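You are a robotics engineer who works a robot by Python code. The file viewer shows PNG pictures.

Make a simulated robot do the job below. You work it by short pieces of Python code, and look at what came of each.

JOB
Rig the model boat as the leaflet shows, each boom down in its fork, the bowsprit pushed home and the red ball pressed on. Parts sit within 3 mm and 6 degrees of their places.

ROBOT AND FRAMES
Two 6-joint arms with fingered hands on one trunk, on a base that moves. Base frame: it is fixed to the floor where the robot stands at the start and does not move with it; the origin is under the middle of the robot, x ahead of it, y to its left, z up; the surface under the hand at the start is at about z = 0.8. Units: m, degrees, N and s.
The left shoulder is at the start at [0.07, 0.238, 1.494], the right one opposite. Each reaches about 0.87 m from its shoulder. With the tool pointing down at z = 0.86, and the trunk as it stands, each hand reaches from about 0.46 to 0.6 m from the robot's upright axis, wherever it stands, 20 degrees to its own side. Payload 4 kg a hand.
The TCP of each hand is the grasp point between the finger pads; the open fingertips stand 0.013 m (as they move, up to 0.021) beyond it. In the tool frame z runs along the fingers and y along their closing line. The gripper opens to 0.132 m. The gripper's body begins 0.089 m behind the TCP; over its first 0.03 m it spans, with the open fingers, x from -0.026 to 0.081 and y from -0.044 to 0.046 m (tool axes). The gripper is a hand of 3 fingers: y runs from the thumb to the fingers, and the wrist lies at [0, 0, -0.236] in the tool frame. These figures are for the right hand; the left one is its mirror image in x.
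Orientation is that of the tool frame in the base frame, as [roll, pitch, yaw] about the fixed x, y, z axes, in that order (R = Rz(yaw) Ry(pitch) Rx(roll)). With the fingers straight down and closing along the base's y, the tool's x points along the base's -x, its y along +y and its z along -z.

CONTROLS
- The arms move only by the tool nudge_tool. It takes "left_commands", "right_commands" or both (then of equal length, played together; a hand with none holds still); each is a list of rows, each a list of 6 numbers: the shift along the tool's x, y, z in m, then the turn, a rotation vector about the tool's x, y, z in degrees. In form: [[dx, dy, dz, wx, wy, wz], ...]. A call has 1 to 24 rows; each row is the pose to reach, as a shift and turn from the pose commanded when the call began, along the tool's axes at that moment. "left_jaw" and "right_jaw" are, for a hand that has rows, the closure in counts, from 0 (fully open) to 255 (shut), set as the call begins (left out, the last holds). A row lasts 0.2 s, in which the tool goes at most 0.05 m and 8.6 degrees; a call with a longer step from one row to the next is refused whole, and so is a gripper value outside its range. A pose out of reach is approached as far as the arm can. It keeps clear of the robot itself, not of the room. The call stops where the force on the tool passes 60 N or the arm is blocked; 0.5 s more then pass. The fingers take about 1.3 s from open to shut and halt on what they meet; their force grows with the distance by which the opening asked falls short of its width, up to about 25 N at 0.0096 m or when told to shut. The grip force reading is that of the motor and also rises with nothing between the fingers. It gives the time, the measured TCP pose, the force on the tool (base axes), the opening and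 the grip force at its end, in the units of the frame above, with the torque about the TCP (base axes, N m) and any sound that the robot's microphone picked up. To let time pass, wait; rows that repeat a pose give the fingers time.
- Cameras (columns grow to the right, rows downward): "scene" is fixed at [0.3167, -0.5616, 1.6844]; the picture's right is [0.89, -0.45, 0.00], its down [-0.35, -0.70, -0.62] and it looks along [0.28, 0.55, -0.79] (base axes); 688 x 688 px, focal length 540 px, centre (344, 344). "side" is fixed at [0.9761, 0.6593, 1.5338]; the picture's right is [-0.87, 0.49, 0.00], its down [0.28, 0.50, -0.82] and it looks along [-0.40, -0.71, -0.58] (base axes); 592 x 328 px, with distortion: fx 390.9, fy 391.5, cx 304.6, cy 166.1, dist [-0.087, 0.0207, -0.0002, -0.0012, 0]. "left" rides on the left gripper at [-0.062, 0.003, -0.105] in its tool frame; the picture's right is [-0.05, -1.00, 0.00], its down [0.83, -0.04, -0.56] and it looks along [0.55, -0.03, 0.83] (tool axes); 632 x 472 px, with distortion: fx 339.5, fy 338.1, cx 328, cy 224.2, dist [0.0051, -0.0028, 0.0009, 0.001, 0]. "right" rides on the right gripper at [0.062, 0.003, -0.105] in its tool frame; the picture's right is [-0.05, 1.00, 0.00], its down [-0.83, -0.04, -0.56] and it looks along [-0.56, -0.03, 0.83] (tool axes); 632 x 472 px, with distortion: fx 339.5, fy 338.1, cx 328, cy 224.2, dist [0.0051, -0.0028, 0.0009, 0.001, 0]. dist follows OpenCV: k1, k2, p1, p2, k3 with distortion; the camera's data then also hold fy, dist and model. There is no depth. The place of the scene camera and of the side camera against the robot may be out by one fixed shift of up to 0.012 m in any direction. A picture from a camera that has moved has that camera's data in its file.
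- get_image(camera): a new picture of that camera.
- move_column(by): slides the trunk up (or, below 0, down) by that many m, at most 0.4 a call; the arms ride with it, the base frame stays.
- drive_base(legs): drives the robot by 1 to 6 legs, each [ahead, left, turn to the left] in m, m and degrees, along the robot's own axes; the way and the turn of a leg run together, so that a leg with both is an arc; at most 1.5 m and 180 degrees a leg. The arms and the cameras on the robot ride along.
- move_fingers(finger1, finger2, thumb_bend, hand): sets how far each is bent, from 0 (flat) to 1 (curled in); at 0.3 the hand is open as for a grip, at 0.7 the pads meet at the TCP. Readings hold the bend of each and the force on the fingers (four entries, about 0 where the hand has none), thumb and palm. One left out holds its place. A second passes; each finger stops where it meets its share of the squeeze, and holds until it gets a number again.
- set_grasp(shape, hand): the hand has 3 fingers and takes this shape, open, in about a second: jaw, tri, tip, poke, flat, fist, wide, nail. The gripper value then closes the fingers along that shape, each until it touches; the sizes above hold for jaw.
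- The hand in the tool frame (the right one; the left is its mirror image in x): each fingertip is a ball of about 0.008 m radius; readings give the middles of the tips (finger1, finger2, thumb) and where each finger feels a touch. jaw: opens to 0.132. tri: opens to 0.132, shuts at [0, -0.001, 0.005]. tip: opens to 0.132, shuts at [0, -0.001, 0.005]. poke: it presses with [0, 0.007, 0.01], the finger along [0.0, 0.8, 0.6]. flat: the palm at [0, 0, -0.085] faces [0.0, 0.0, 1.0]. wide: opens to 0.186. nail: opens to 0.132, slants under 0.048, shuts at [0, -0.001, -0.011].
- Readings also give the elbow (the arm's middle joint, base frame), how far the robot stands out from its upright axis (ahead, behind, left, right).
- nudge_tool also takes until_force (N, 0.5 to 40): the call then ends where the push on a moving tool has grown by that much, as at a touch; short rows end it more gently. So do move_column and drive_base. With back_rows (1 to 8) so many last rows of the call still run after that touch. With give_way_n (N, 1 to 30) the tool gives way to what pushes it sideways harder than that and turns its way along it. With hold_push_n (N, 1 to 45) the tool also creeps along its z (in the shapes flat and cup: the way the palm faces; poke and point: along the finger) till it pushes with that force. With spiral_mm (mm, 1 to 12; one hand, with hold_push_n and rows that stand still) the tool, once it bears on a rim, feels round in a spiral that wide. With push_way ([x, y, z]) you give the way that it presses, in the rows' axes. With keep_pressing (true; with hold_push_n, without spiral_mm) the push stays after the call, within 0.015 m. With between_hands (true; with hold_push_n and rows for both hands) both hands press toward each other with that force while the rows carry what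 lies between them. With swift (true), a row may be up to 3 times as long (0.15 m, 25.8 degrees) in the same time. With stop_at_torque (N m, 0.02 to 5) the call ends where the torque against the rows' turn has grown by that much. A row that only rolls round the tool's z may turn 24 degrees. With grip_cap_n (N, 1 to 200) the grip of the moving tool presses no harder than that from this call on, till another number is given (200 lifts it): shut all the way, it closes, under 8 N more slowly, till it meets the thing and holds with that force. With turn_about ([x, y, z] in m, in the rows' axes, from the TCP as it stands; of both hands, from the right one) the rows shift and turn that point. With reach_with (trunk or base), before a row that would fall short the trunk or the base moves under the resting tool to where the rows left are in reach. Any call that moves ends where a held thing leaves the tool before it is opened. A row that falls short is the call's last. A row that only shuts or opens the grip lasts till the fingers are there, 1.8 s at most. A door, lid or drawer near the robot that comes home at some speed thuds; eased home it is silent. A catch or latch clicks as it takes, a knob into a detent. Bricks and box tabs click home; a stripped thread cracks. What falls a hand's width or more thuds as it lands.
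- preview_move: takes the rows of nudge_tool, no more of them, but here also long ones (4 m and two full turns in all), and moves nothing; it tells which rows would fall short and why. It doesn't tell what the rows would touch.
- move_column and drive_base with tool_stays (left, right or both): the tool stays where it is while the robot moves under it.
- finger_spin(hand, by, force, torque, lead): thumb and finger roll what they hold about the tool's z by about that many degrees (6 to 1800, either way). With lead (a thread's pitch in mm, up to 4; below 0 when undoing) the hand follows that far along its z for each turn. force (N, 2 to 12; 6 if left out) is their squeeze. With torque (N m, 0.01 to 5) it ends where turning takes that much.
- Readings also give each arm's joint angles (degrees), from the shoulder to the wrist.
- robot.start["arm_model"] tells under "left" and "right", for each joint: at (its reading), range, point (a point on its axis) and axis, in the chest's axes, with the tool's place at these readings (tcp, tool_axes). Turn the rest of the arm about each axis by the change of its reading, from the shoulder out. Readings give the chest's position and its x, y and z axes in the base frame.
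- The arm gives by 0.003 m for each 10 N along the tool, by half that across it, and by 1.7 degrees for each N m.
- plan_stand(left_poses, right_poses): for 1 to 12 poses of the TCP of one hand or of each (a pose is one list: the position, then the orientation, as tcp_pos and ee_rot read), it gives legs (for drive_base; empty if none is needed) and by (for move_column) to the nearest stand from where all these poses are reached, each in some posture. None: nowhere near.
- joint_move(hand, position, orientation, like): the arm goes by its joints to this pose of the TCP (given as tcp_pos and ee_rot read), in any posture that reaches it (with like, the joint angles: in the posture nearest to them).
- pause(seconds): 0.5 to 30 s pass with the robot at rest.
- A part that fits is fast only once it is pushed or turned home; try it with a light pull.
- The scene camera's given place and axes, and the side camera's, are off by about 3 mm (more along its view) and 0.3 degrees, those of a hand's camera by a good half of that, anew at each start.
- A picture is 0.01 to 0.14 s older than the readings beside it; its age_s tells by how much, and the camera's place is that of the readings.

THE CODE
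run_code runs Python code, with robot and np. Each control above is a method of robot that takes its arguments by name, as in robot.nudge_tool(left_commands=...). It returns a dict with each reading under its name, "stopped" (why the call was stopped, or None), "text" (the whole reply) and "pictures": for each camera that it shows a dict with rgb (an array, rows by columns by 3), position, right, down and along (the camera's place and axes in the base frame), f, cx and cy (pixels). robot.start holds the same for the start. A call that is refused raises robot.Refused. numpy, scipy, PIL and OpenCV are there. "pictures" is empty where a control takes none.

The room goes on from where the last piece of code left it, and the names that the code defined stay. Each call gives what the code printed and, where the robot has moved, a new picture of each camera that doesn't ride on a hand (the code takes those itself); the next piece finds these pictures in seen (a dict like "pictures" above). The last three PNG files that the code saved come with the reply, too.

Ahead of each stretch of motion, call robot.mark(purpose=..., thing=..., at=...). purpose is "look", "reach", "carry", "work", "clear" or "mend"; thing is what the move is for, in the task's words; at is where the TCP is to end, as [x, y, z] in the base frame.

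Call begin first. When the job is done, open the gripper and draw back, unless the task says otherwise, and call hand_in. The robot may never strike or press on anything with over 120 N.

Request:
begin()

```text
The code runs in /workdir/runs/start0.
time_s: 0.0
left_tcp_pos: [0.581, 0.223, 1.1243]
left_ee_rot: [-180.0, 0.1, -179.9]
left_ft_force: [0.0, 0.0, -0.5]
left_moment: [0.01, 0.0, 0.0]
left_width: 0.1319
left_finger_force: 0.1
left_shape: jaw
left_bend: [0.3, 0.3, 0.3]
left_finger forces: [0.0, 0.0, 0.0, 0.0, 0.0, 0.1]
left_fingertips: [[-0.0118, 0.0738, 0.0054], [0.0122, 0.074, 0.0051], [0.0003, -0.0749, 0.0034]]
left_joint angles: [35.3, -2.0, 0.0, 80.4, -1.8, -115.5, 90.4]
left_elbow: [0.2809, 0.2264, 1.2494]
right_tcp_pos: [0.4357, -0.2075, 0.9865]
right_ee_rot: [-179.9, -0.1, -179.9]
right_ft_force: [0.0, -0.7, -0.3]
right_moment: [-0.01, -0.03, 0.01]
right_width: 0.1318
right_finger_force: 0.0
right_shape: jaw
right_bend: [0.3, 0.3, 0.3]
right_finger forces: [0.0, 0.0, 0.0, 0.1, 0.1, 0.0]
right_fingertips: [[0.012, 0.0744, 0.0054], [-0.0123, 0.0746, 0.0055], [0.0002, -0.0745, 0.0046]]
right_joint angles: [3.5, -5.9, 0.0, 100.3, -6.0, -103.7, -91.1]
right_elbow: [0.1169, -0.2049, 1.1777]
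trunk travel left (down, up): [-0.94, 0.0]
robot x, y, heading: [0.0005, -0.0014, -0.1]
stands out: [0.668, 0.235, 0.307, 0.298]
chest position: [0.004, -0.0002, 1.4938]
chest axes: [[1.0, 0.0, -0.0026], [0.0, 1.0, -0.0001], [0.0026, 0.0001, 1.0]]
at 0 s; pictures: scene, side
```

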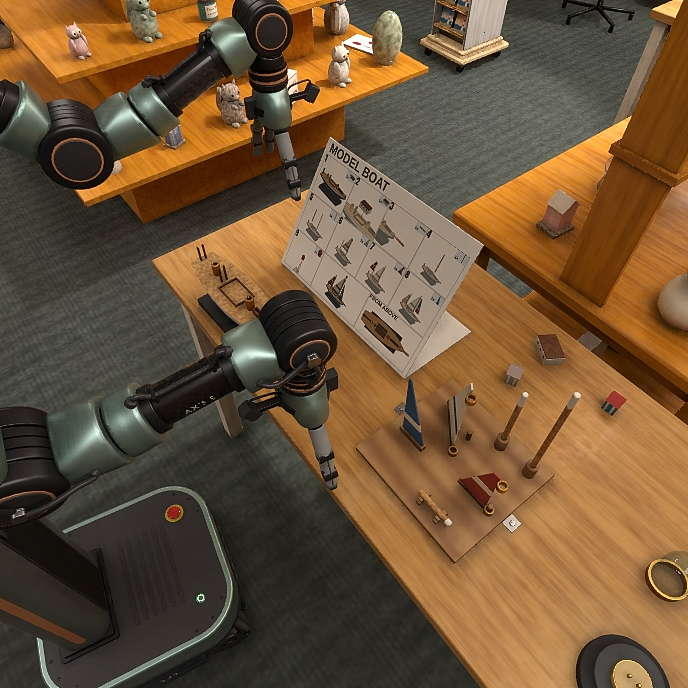

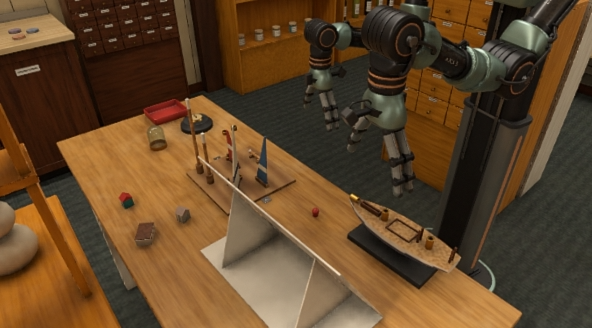

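```python
import cv2, json
from PIL import Image
print(robot.start.keys())
print(robot.start['arm_model'])
P={}
for c in ['scene','side','left','right']:
    r=robot.get_image(camera=c)
    p=r['pictures'][c]; P[c]=p
    print(c,{k:v for k,v in p.items() if k!='rgb'})
def save(a,n,box=None,s=1):
    if box is not None:
        a=a[box[1]:box[3],box[0]:box[2]]
    a=cv2.resize(a,None,fx=s,fy=s,interpolation=cv2.INTER_CUBIC)
    Image.fromarray(a).save(n)
save(P['scene']['rgb'],'a.png',(270,125,500,390),4)
save(P['left']['rgb'],'b.png',None,2)
save(P['right']['rgb'],'c.png',None,2)
```

```text
dict_keys(['stopped', 'text', 'time_s', 'left_tcp_pos', 'left_ee_rot', 'left_ft_force', 'left_moment', 'left_width', 'left_finger_force', 'left_shape', 'left_bend', 'left_finger forces', 'left_fingertips', 'left_joint angles', 'left_elbow', 'right_tcp_pos', 'right_ee_rot', 'right_ft_force', 'right_moment', 'right_width', 'right_finger_force', 'right_shape', 'right_bend', 'right_finger forces', 'right_fingertips', 'right_joint angles', 'right_elbow', 'trunk travel left (down, up)', 'robot x, y, heading', 'stands out', 'chest position', 'chest axes', 'pictures', 'arm_model'])
{'left': {'at': [35.26, -2.03, 0.0, 80.4, -1.85, -115.45, 90.38], 'range': [[-66.0, 170.0], [-23.0, 147.0], [0.0, 0.0], [2.0, 144.0], [-164.0, 164.0], [-115.0, 115.0], [-172.0, 172.0]], 'point': [[0.0662, 0.1677, 0.0006], [0.0662, 0.2375, 0.0006], [0.1218, 0.2341, -0.0777], [0.2762, 0.2262, -0.2431], [0.3801, 0.2246, -0.2261], [0.5732, 0.2233, -0.1327], [0.5735, 0.2233, -0.1877]], 'axis': [[0.0, -1.0, -0.0001], [0.815, 0.0, 0.5794], [0.0, 0.0, 0.0], [-0.0205, -0.9994, 0.0288], [-0.9002, 0.006, -0.4354], [-0.0065, -1.0, -0.0002], [-0.0063, -0.0002, 1.0]], 'slides': [False, False, False, False, False, False, False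], 'tcp': [0.5746, 0.2233, -0.369], 'tool_axes': [[-1.0, -0.0001, -0.0063], [-0.0001, 1.0, 0.0002], [0.0063, 0.0002, -1.0]]}, 'right': {'at': [3.52, -5.87, 0.0, 100.3, -6.03, -103.67, -91.08], 'range': [[-66.0, 170.0], [-23.0, 147.0], [0.0, 0.0], [2.0, 144.0], [-164.0, 164.0], [-115.0, 115.0], [-172.0, 172.0]], 'point': [[0.0662, -0.168, 0.0006], [0.0662, -0.2378, 0.0006], [0.0723, -0.2279, -0.0949], [0.1164, -0.205, -0.3157], [0.2216, -0.2038, -0.3203], [0.4298, -0.2077, -0.2687], [0.43, -0.2077, -0.3237]], 'axis': [[0.0, -1.0, -0.0001], [-0.998, 0.0, -0.064], [0.0, 0.0, 0.0], [0.0065, -0.9947, -0.1022], [0.9705, -0.0183, 0.2405], [-0.0188, -0.9998, -0.0002], [0.0042, 0.0001, -1.0]], 'slides': [False, False, False, False, False, False, False], 'tcp': [0.4308, -0.2077, -0.5051], 'tool_axes': [[-1.0, 0.0, -0.0042], [0.0, 1.0, 0.0001], [0.0042, 0.0001, -1.0]]}}
scene {'position': array([ 0.3167, -0.5616,  1.6844]), 'right': array([ 0.8948, -0.4465,  0.    ]), 'down': array([-0.3517, -0.7047, -0.6162]), 'along': array([ 0.2751,  0.5514, -0.7876]), 'f': 539.6, 'cx': 344.0, 'cy': 344.0, 'age_s': 0.024}
side {'position': array([0.9761, 0.6593, 1.5338]), 'right': array([-0.8712,  0.491 ,  0.    ]), 'down': array([ 0.284 ,  0.5039, -0.8157]), 'along': array([-0.4005, -0.7106, -0.5784]), 'f': 390.9, 'cx': 304.6, 'cy': 166.1, 'fy': 391.5, 'dist': array([-0.087 ,  0.0207, -0.0002, -0.0012,  0.    ]), 'model': 'radial', 'age_s': 0.031}
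left {'position': array([0.6419, 0.227 , 1.2253]), 'right': array([ 5.210e-02, -9.986e-01,  2.000e-04]), 'down': array([-0.832 , -0.0433,  0.5531]), 'along': array([-0.5524, -0.029 , -0.8332]), 'f': 339.5, 'cx': 328.0, 'cy': 224.2, 'fy': 338.1, 'dist': array([ 0.0051, -0.0028,  0.0009,  0.001 ,  0.    ]), 'model': 'radial', 'age_s': 0.036}
right {'position': array([ 0.3742, -0.2041,  1.0911]), 'right': array([ 5.150e-02,  9.986e-01, -8.000e-04]), 'down': array([ 0.8305, -0.0424,  0.5553]), 'along': array([ 0.5545, -0.0293, -0.8316]), 'f': 339.5, 'cx': 328.0, 'cy': 224.2, 'fy': 338.1, 'dist': array([ 0.0051, -0.0028,  0.0009,  0.001 ,  0.    ]), 'model': 'radial', 'age_s': 0.041}
at 0 s; pictures: a.png, b.png, c.png
```

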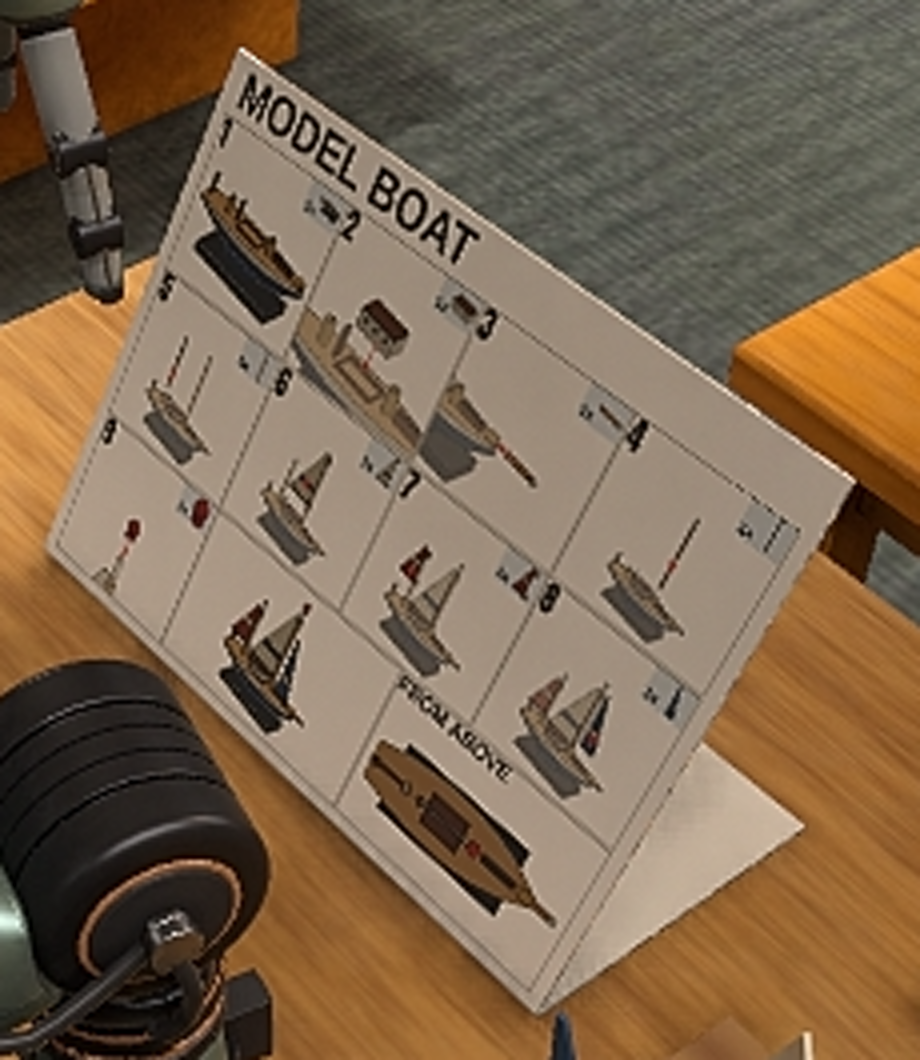

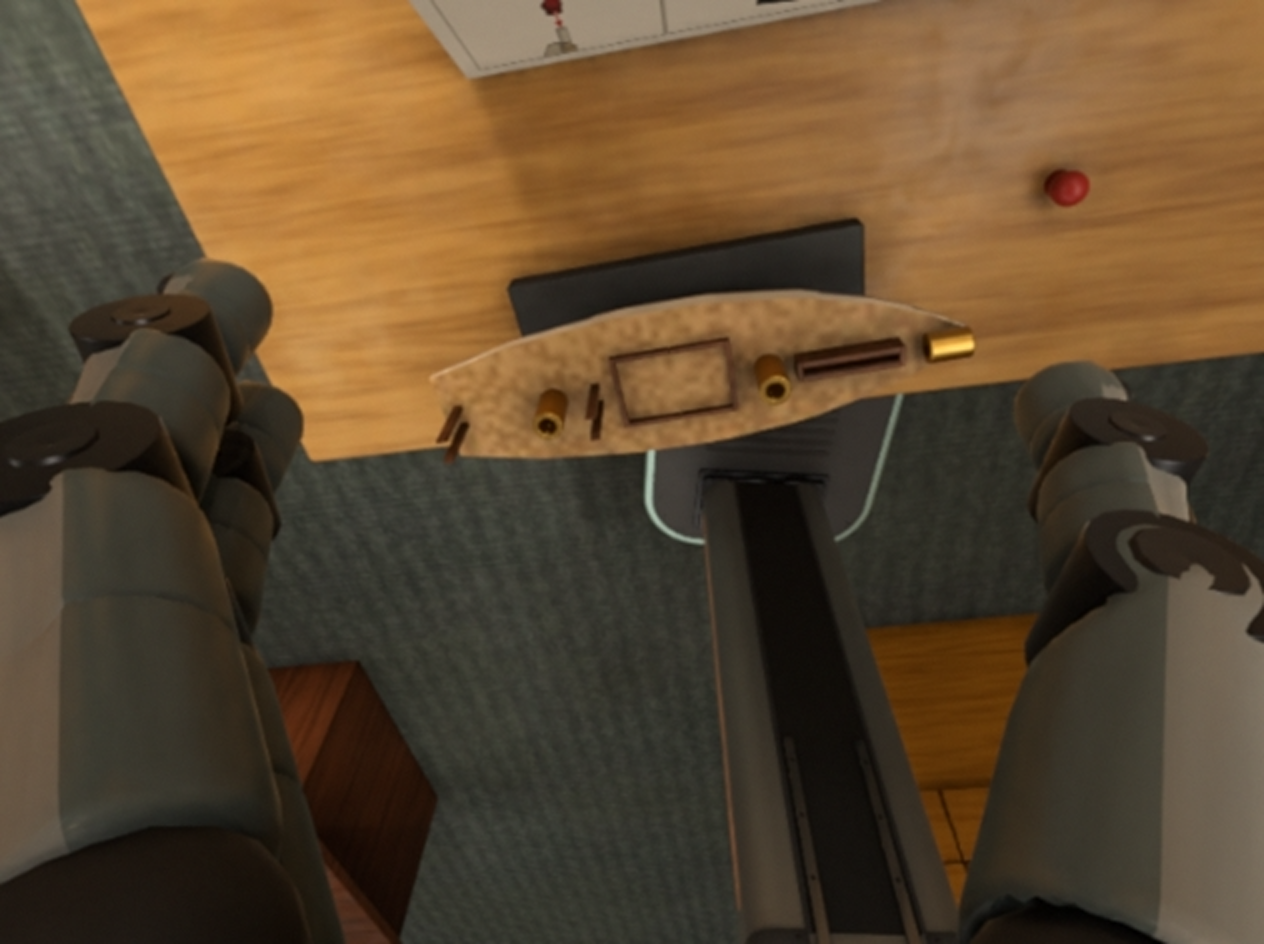

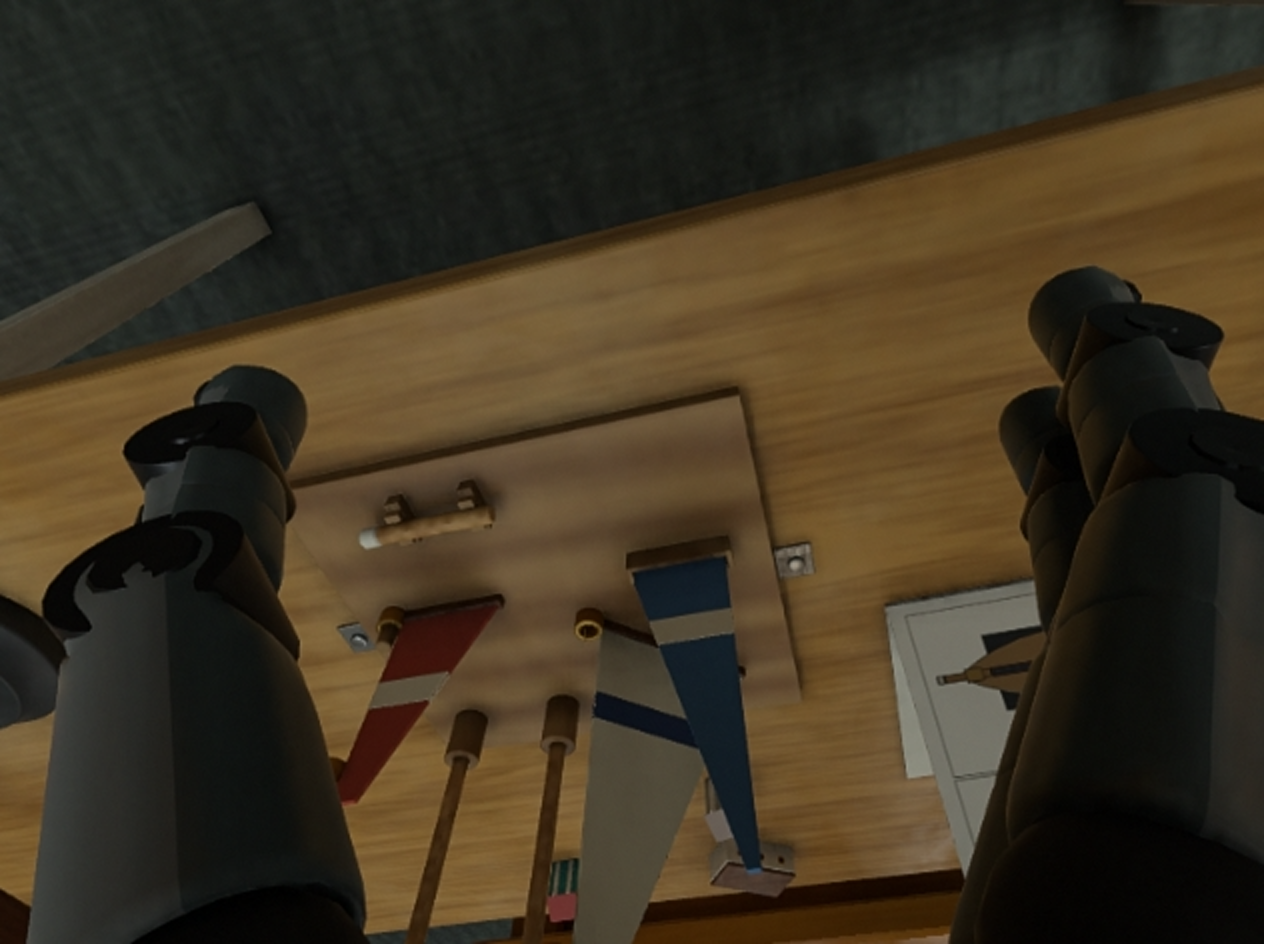

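```python
def avg(c,n=6):
    ps=[robot.get_image(camera=c)['pictures'][c] for i in range(n)]
    p=dict(ps[0]); p['rgb']=np.mean([q['rgb'] for q in ps],0).round().astype(np.uint8); return p
for c in P: P[c]=avg(c)
P0=dict(P)
save(P['scene']['rgb'],'a.png',(350,320,640,570),4)
save(P['side']['rgb'],'b.png',(100,90,340,260),5)
save(P['side']['rgb'],'c.png',(290,170,490,300),6)
```

```text
at 0 s; pictures: a.png, b.png, c.png
```

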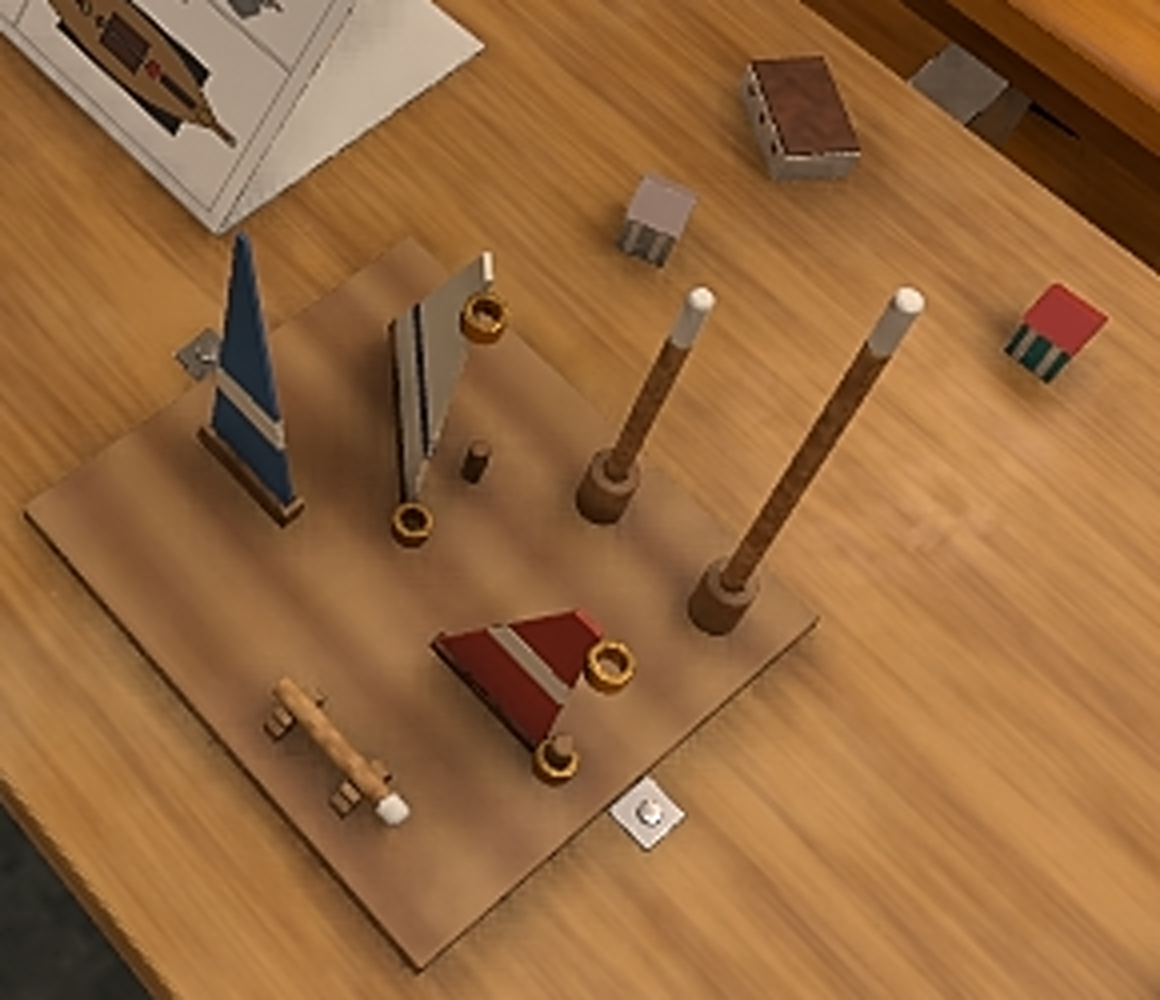

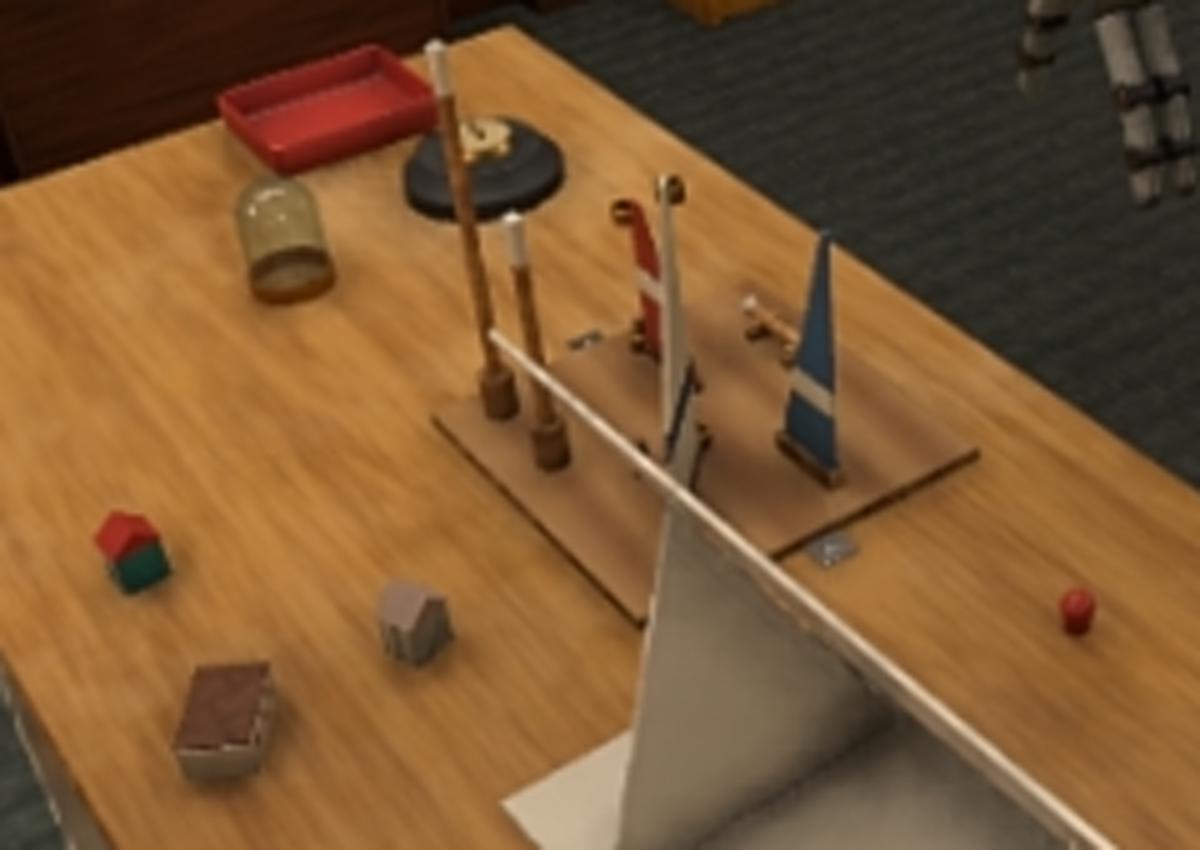

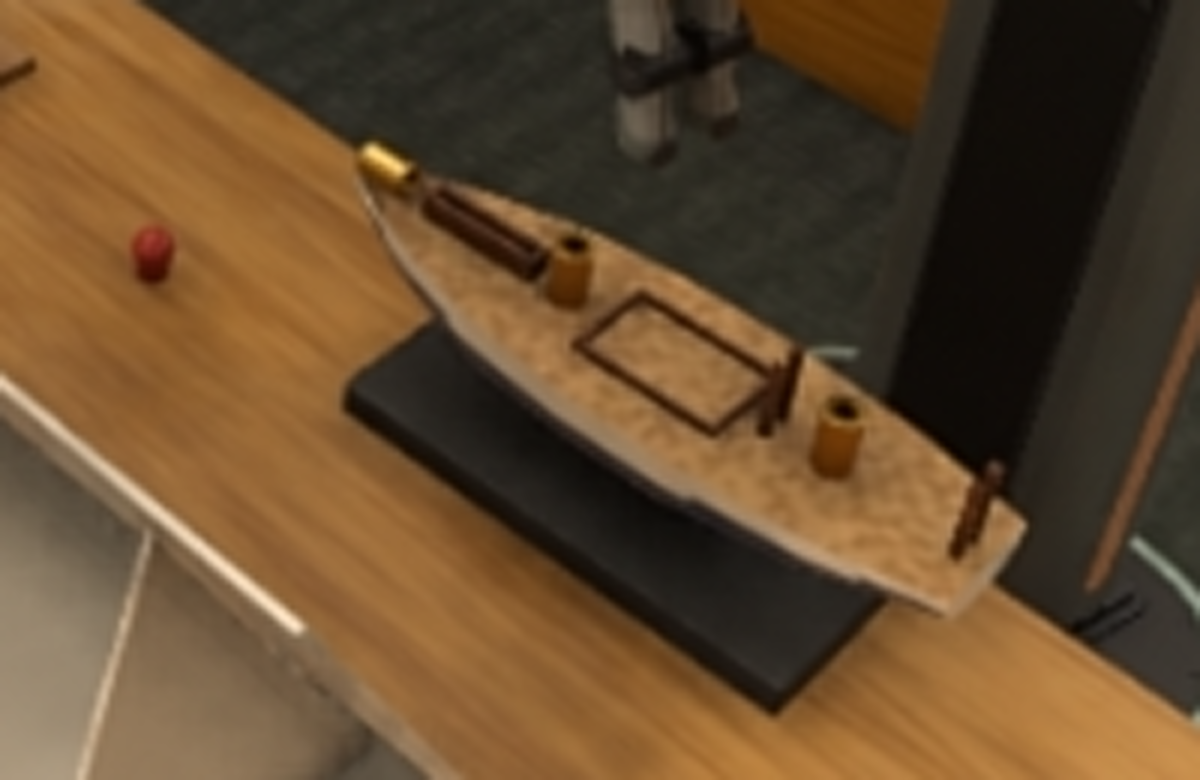

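```python
import time
P['scene']=avg('scene',16)
src=np.float32([[242/4+270,47/4+125],[853/4+270,482/4+125],[540/4+270,1012/4+125],[47/4+270,547/4+125]])-0.4
W,H=1600,1250
M=cv2.getPerspectiveTransform(src,np.float32([[0,0],[W,0],[W,H],[0,H]]))
im=cv2.warpPerspective(P['scene']['rgb'],M,(W,H),flags=cv2.INTER_LANCZOS4)
im=np.clip(im.astype(float)*1.4,0,255).astype(np.uint8)
save(im,'a.png')
save(P['left']['rgb'],'b.png',(200,100,510,250),5)
save(np.clip(P['right']['rgb']*1.8,0,255).astype(np.uint8),'c.png',(140,180,460,472),4)
```

```text
at 0 s; pictures: a.png, b.png, c.png
```

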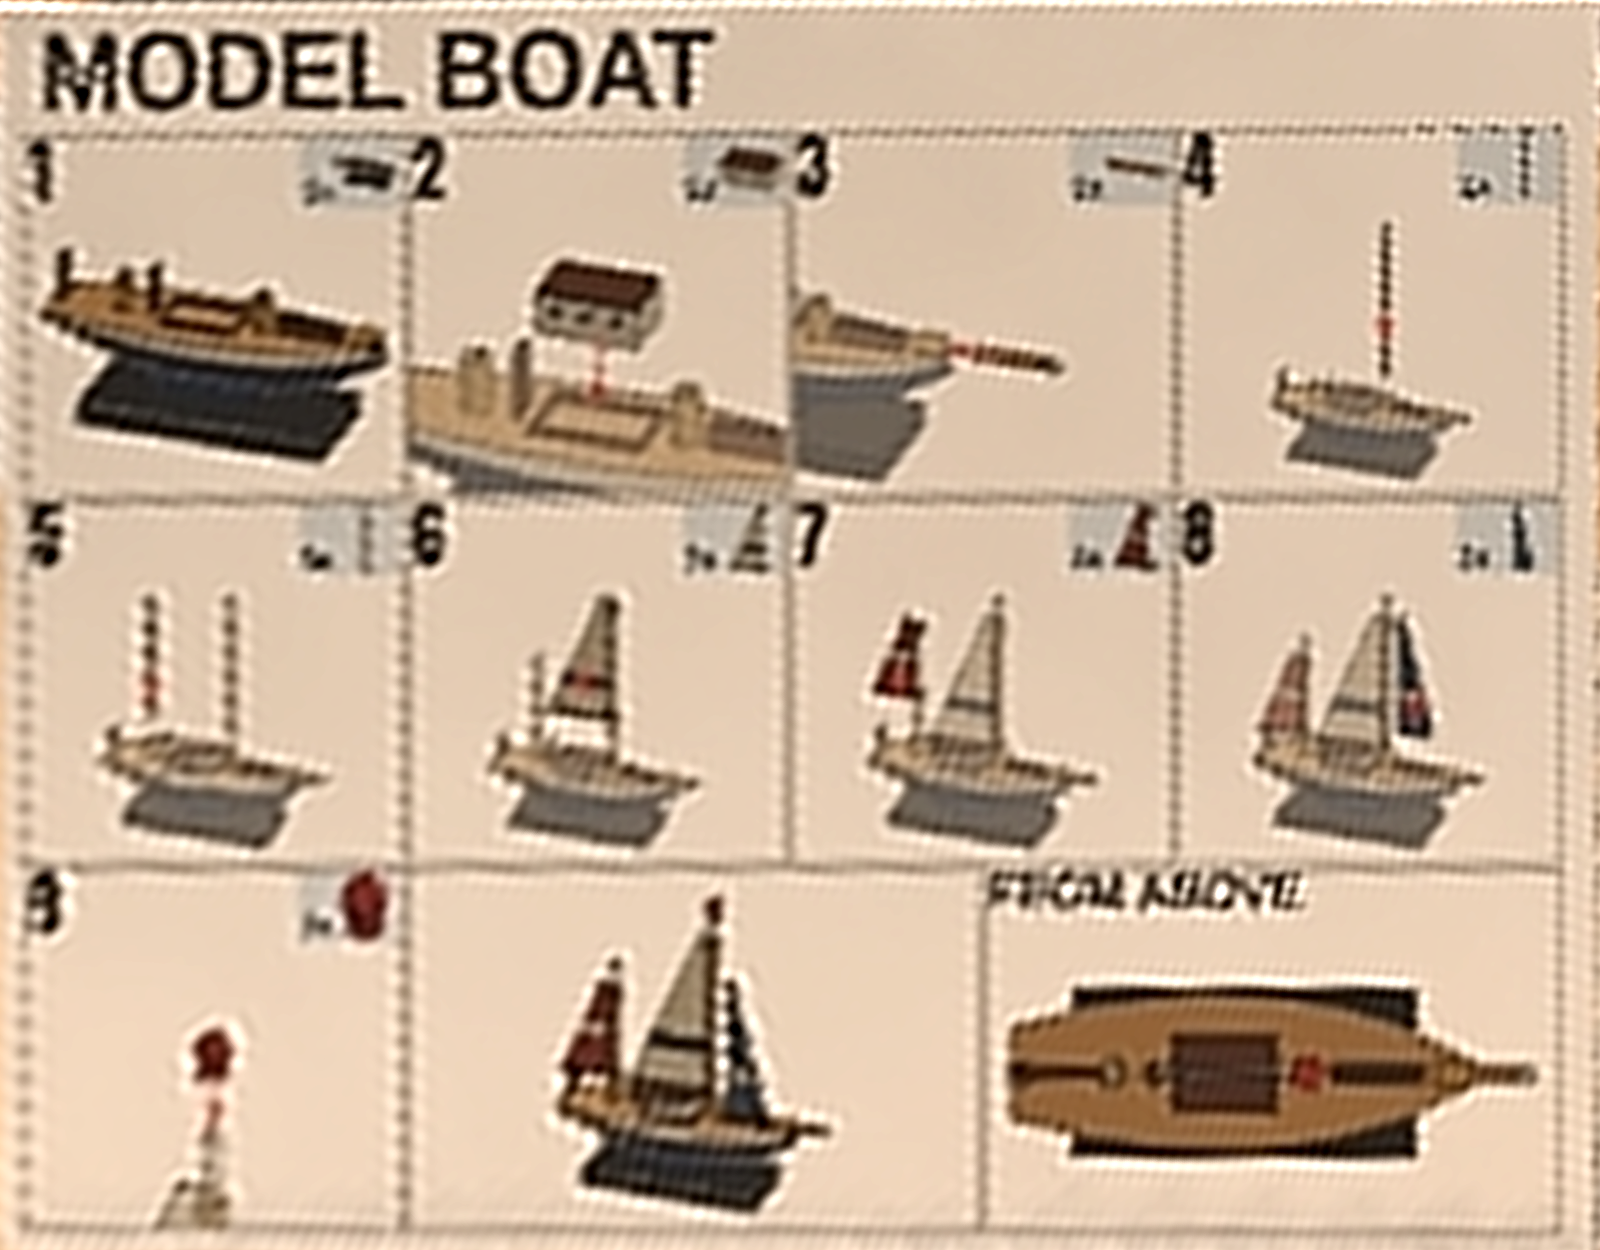

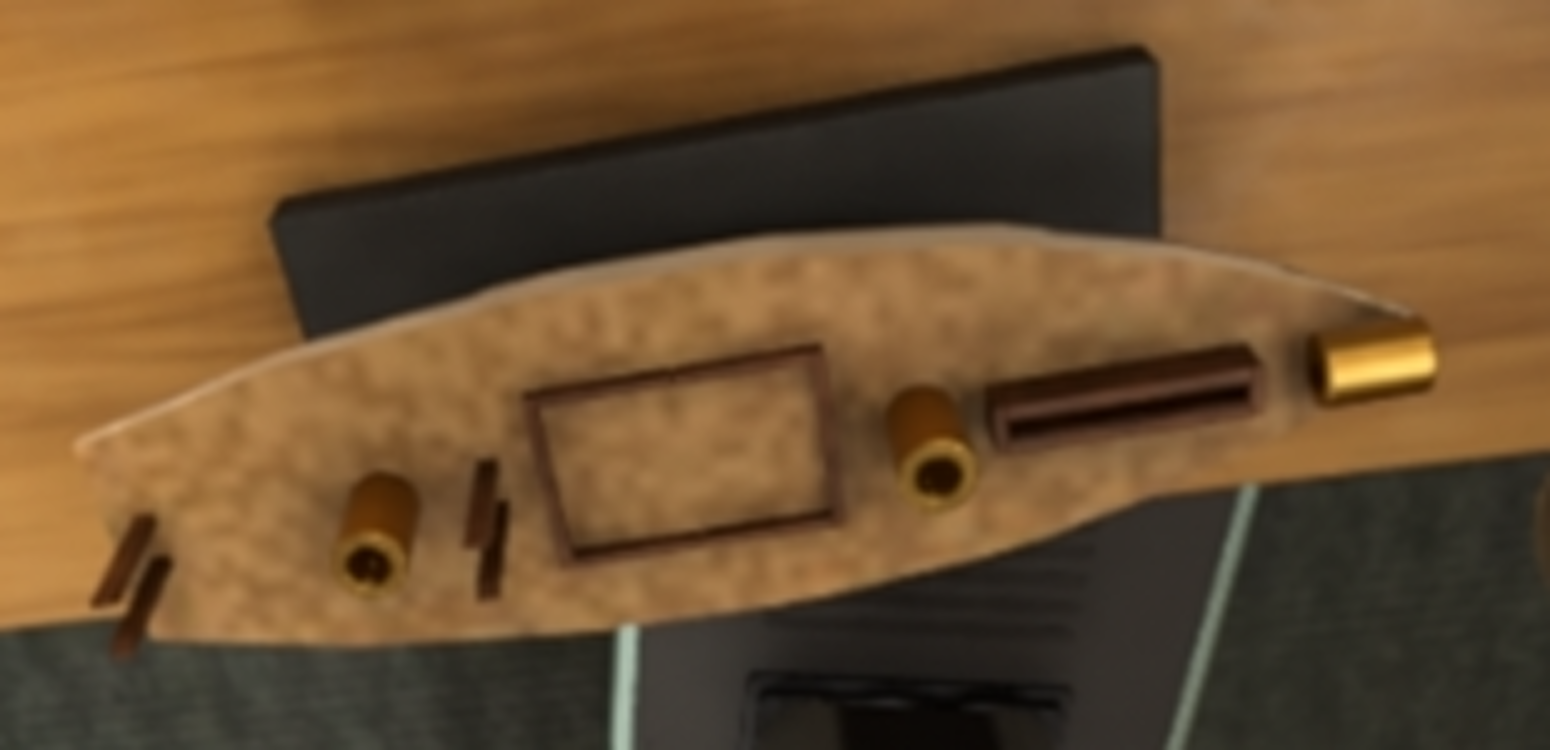

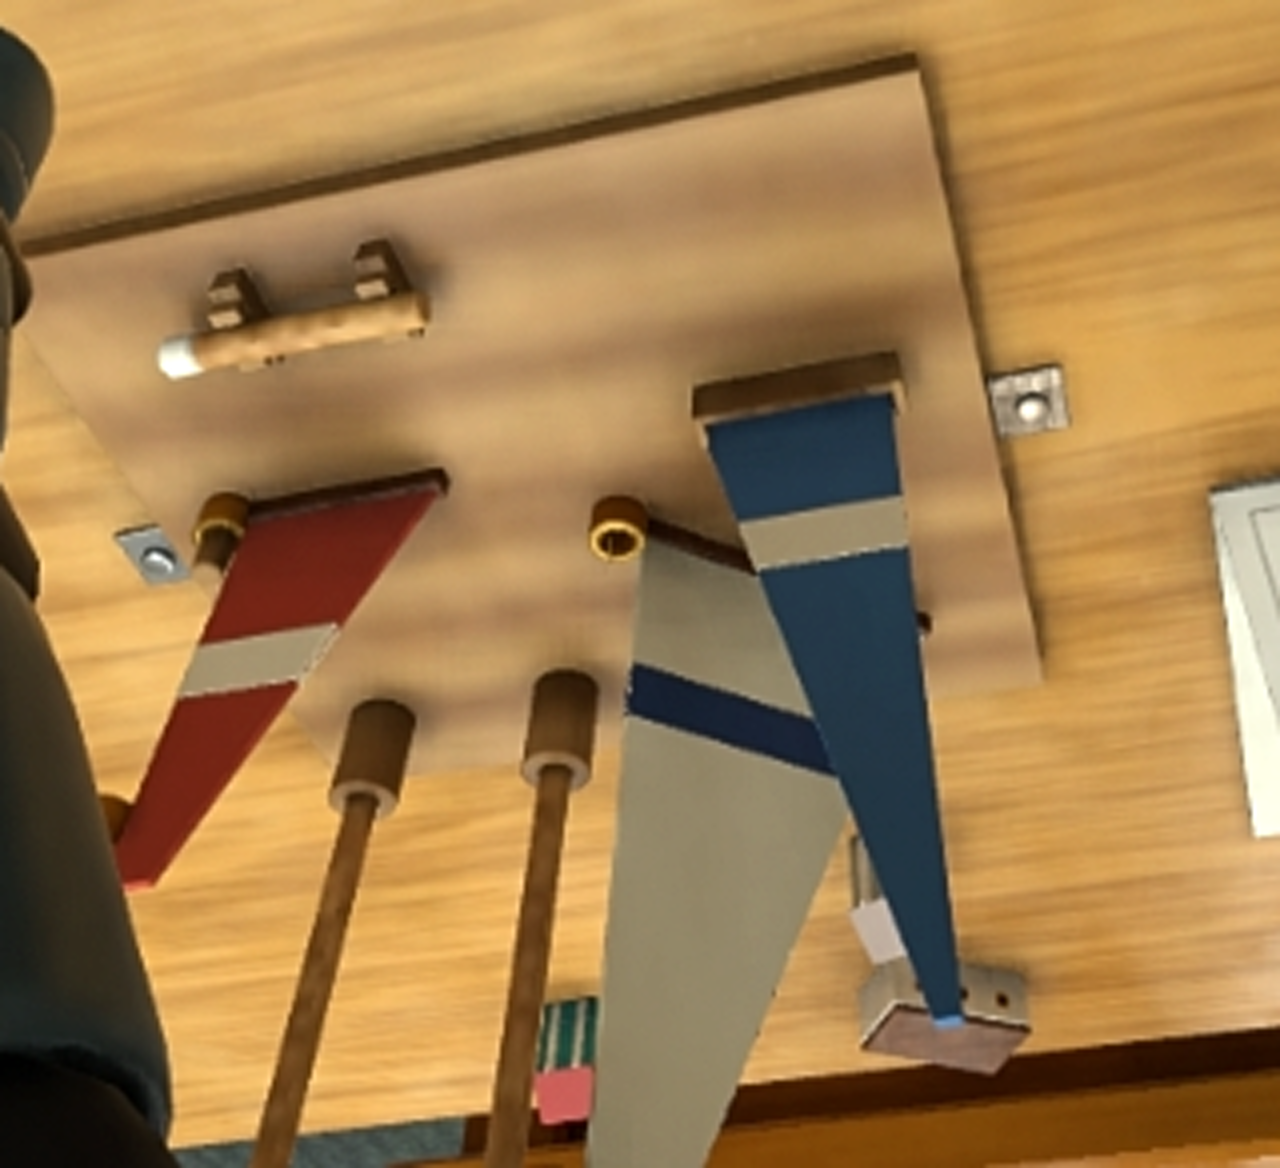

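```python
from scipy.spatial.transform import Rotation as Rot
from scipy.optimize import least_squares
np.set_printoptions(precision=4,suppress=True,linewidth=160)
def Kd(p):
    K=np.array([[p['f'],0,p['cx']],[0,p.get('fy',p['f']),p['cy']],[0,0,1.]])
    return K,np.array(p.get('dist',np.zeros(5)),float)
def Rc(p):
    R=np.array([p['right'],p['down'],p['along']],float).T
    u,s,vt=np.linalg.svd(R); return u@vt
def ray(p,uv):
    K,d=Kd(p); n=cv2.undistortPoints(np.array([[uv]],float),K,d)[0,0]
    v=Rc(p)@np.array([n[0],n[1],1]); return np.array(p['position'],float),v/np.linalg.norm(v)
def proj(p,X):
    X=np.atleast_2d(np.array(X,float)); K,d=Kd(p)
    Xc=(X-p['position'])@Rc(p)
    return cv2.projectPoints(Xc,np.zeros(3),np.zeros(3),K,d)[0][:,0].squeeze()
def onz(p,uv,z):
    o,v=ray(p,uv); return o+v*(z-o[2])/v[2]
def tri(obs,pr=True):
    A=np.zeros((3,3));b=np.zeros(3)
    for p,uv in obs:
        o,v=ray(p,uv); M=np.eye(3)-np.outer(v,v); A+=M; b+=M@o
    X=np.linalg.solve(A,b)
    res=[np.round(proj(p,X)-uv,1).tolist() for p,uv in obs]
    return (X,res) if pr else X
def cr(box,s):  # crop px -> image px
    return lambda x,y:((x+0.5)/s-0.5+box[0],(y+0.5)/s-0.5+box[1])
sc=cr((350,320),4); sd=cr((100,90),5); sd2=cr((290,170),6); lf=cr((200,100),5); rt=cr((140,180),4); lf2=cr((0,0),2)
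S,D,L,R_=P0['scene'],P0['side'],P0['left'],P0['right']
pts={
'board corner near-left':[(S,sc(25,513)),(D,sd(977,452)),(R_,rt(917,68))],
'board corner far right':[(S,sc(818,620)),(D,sd(432,415))],
'board corner far left':[(S,sc(412,238)),(D,sd(640,620)),(R_,rt(1042,683))],
'screwL':[(S,sc(205,355)),(D,sd(830,545)),(R_,rt(1032,408))],
'screwR':[(S,sc(648,812)),(D,sd(585,340)),(R_,rt(157,562))],
'main top':[(S,sc(908,300)),(D,sd(435,48))],
'miz top':[(S,sc(701,299)),(D,sd(512,220))],
'main holder top':[(S,sc(729,583)),(D,sd(497,378)),(R_,rt(363,798))],
'miz holder top':[(S,sc(614,470)),(D,sd(548,428)),(R_,rt(555,770))],
'jib top':[(S,sc(241,234)),(D,sd(826,232)),(R_,rt(948,1022))],
'sprit tip':[(S,sc(393,810)),(D,sd(750,304)),(R_,rt(176,358))],
'sprit heel':[(S,sc(283,686)),(R_,rt(425,310))],
'main low ring':[(S,sc(412,520)),(R_,rt(618,538))],
'main up ring':[(S,sc(486,313)),(D,sd(672,183))],
'red up ring':[(S,sc(611,663)),(D,sd(624,207))],
'red low ring':[(S,sc(556,760)),(R_,rt(220,525))],
'red peg top':[(S,sc(562,745)),(R_,rt(208,570))],
'red boom end':[(S,sc(436,642)),(R_,rt(443,483))],
'main boom end':[(S,sc(392,325)),(R_,rt(925,622))],
'cab c1':[(S,sc(750,62)),(D,sd(268,700)) ],
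'ball':[(D,sd(1078,604)),(L,lf2(1069,188))],
'sock main':[(D,sd2(574,243)),(L,lf(938,476))],
'sock miz':[(D,sd2(843,408)),(L,lf(371,566))],
'tube':[(D,sd2(388,167)),(L,lf(1378,365))],
'stern c':[(D,sd2(948,612)),(L,lf(80,452))],
'frame1':[(D,sd2(576,346)),(L,lf(820,350))],
'frame2':[(D,sd2(714,432)),(L,lf(527,400))],
'frame3':[(D,sd2(642,291)),(L,lf(840,522))],
'stand1':[(D,sd2(347,385)),(L,lf(1158,62))],
'stand2':[(D,sd2(776,690)),(L,lf(272,222))],
}
for k,o in pts.items(): print(k,*tri(o))
save(S['rgb'],'a.png',(180,230,300,350),8)
save(S['rgb'],'b.png',(490,320,590,400),10)
```

```text
board corner near-left [ 0.535  -0.174   0.8127] [[0.7, 1.3], [1.4, 0.3], [0.1, 4.0]]
board corner far right [ 0.8176 -0.3706  0.8168] [[1.3, -0.2], [0.7, 0.2]]
board corner far left [ 0.7694 -0.1286  0.8143] [[0.3, 1.8], [1.0, 0.8], [1.0, 3.7]]
screwL [ 0.6488 -0.1392  0.8106] [[1.0, 1.7], [1.6, 0.6], [0.6, 4.0]]
screwR [ 0.7023 -0.407   0.8099] [[1.6, 1.8], [1.7, 1.1], [-0.2, 4.4]]
main top [ 0.7782 -0.3482  1.0667] [[1.8, -0.5], [0.8, 0.3]]
miz top [ 0.7664 -0.2847  0.9866] [[1.3, -0.3], [0.7, 0.2]]
main holder top [ 0.7773 -0.3491  0.8425] [[0.9, 1.8], [0.9, 0.7], [0.8, 3.3]]
miz holder top [ 0.7659 -0.285   0.8423] [[0.8, 2.2], [0.9, 0.5], [1.6, 3.4]]
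jib top [ 0.6215 -0.1837  0.9855] [[0.7, 2.5], [1.0, 1.2], [2.0, 9.7]]
sprit tip [ 0.6015 -0.3642  0.831 ] [[0.8, 1.8], [1.4, 0.8], [-0.3, 5.0]]
sprit heel [ 0.5895 -0.2971  0.8255] [[-0.6, 1.3], [1.4, 1.9]]
main low ring [ 0.6811 -0.2573  0.8219] [[-0.3, 2.0], [2.1, 2.1]]
main up ring [ 0.6817 -0.2587  0.9992] [[0.8, -0.1], [0.4, 0.1]]
red up ring [ 0.6763 -0.3736  0.9238] [[1.7, -0.2], [0.8, 0.2]]
red low ring [ 0.6736 -0.3735  0.8193] [[-0.8, 2.4], [2.1, 2.8]]
red peg top [ 0.6738 -0.3723  0.8347] [[-0.6, 1.9], [1.7, 2.2]]
red boom end [ 0.6611 -0.3069  0.8161] [[-0.4, 1.5], [1.5, 1.7]]
main boom end [ 0.7331 -0.1657  0.8139] [[0.2, 1.9], [2.4, 1.8]]
cab c1 [ 0.964  -0.1284  0.8488] [[0.5, -0.2], [0.4, 0.1]]
ball [ 0.5689 -0.0028  0.8383] [[0.6, 0.3], [1.7, -0.9]]
sock main [0.4812 0.1601 0.9274] [[-0.6, 0.2], [-0.7, 1.3]]
sock miz [0.4488 0.275  0.9211] [[-1.0, 0.6], [-0.7, 2.3]]
tube [0.5038 0.0715 0.9112] [[-0.1, -0.0], [-0.2, 0.2]]
stern c [0.4546 0.3448 0.8852] [[-0.6, 0.4], [-0.4, 1.3]]
frame1 [0.4937 0.1826 0.8974] [[-0.7, 0.2], [-0.8, 1.3]]
frame2 [0.4778 0.2439 0.8966] [[-0.9, 0.4], [-0.8, 1.8]]
frame3 [0.4539 0.1739 0.9005] [[-0.7, 0.3], [-0.6, 1.4]]
stand1 [0.5408 0.1044 0.8323] [[-0.2, -0.0], [-0.3, 0.3]]
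stand2 [0.4894 0.3098 0.8266] [[-0.5, 0.2], [-0.4, 0.9]]
at 0 s; pictures: a.png, b.png
```

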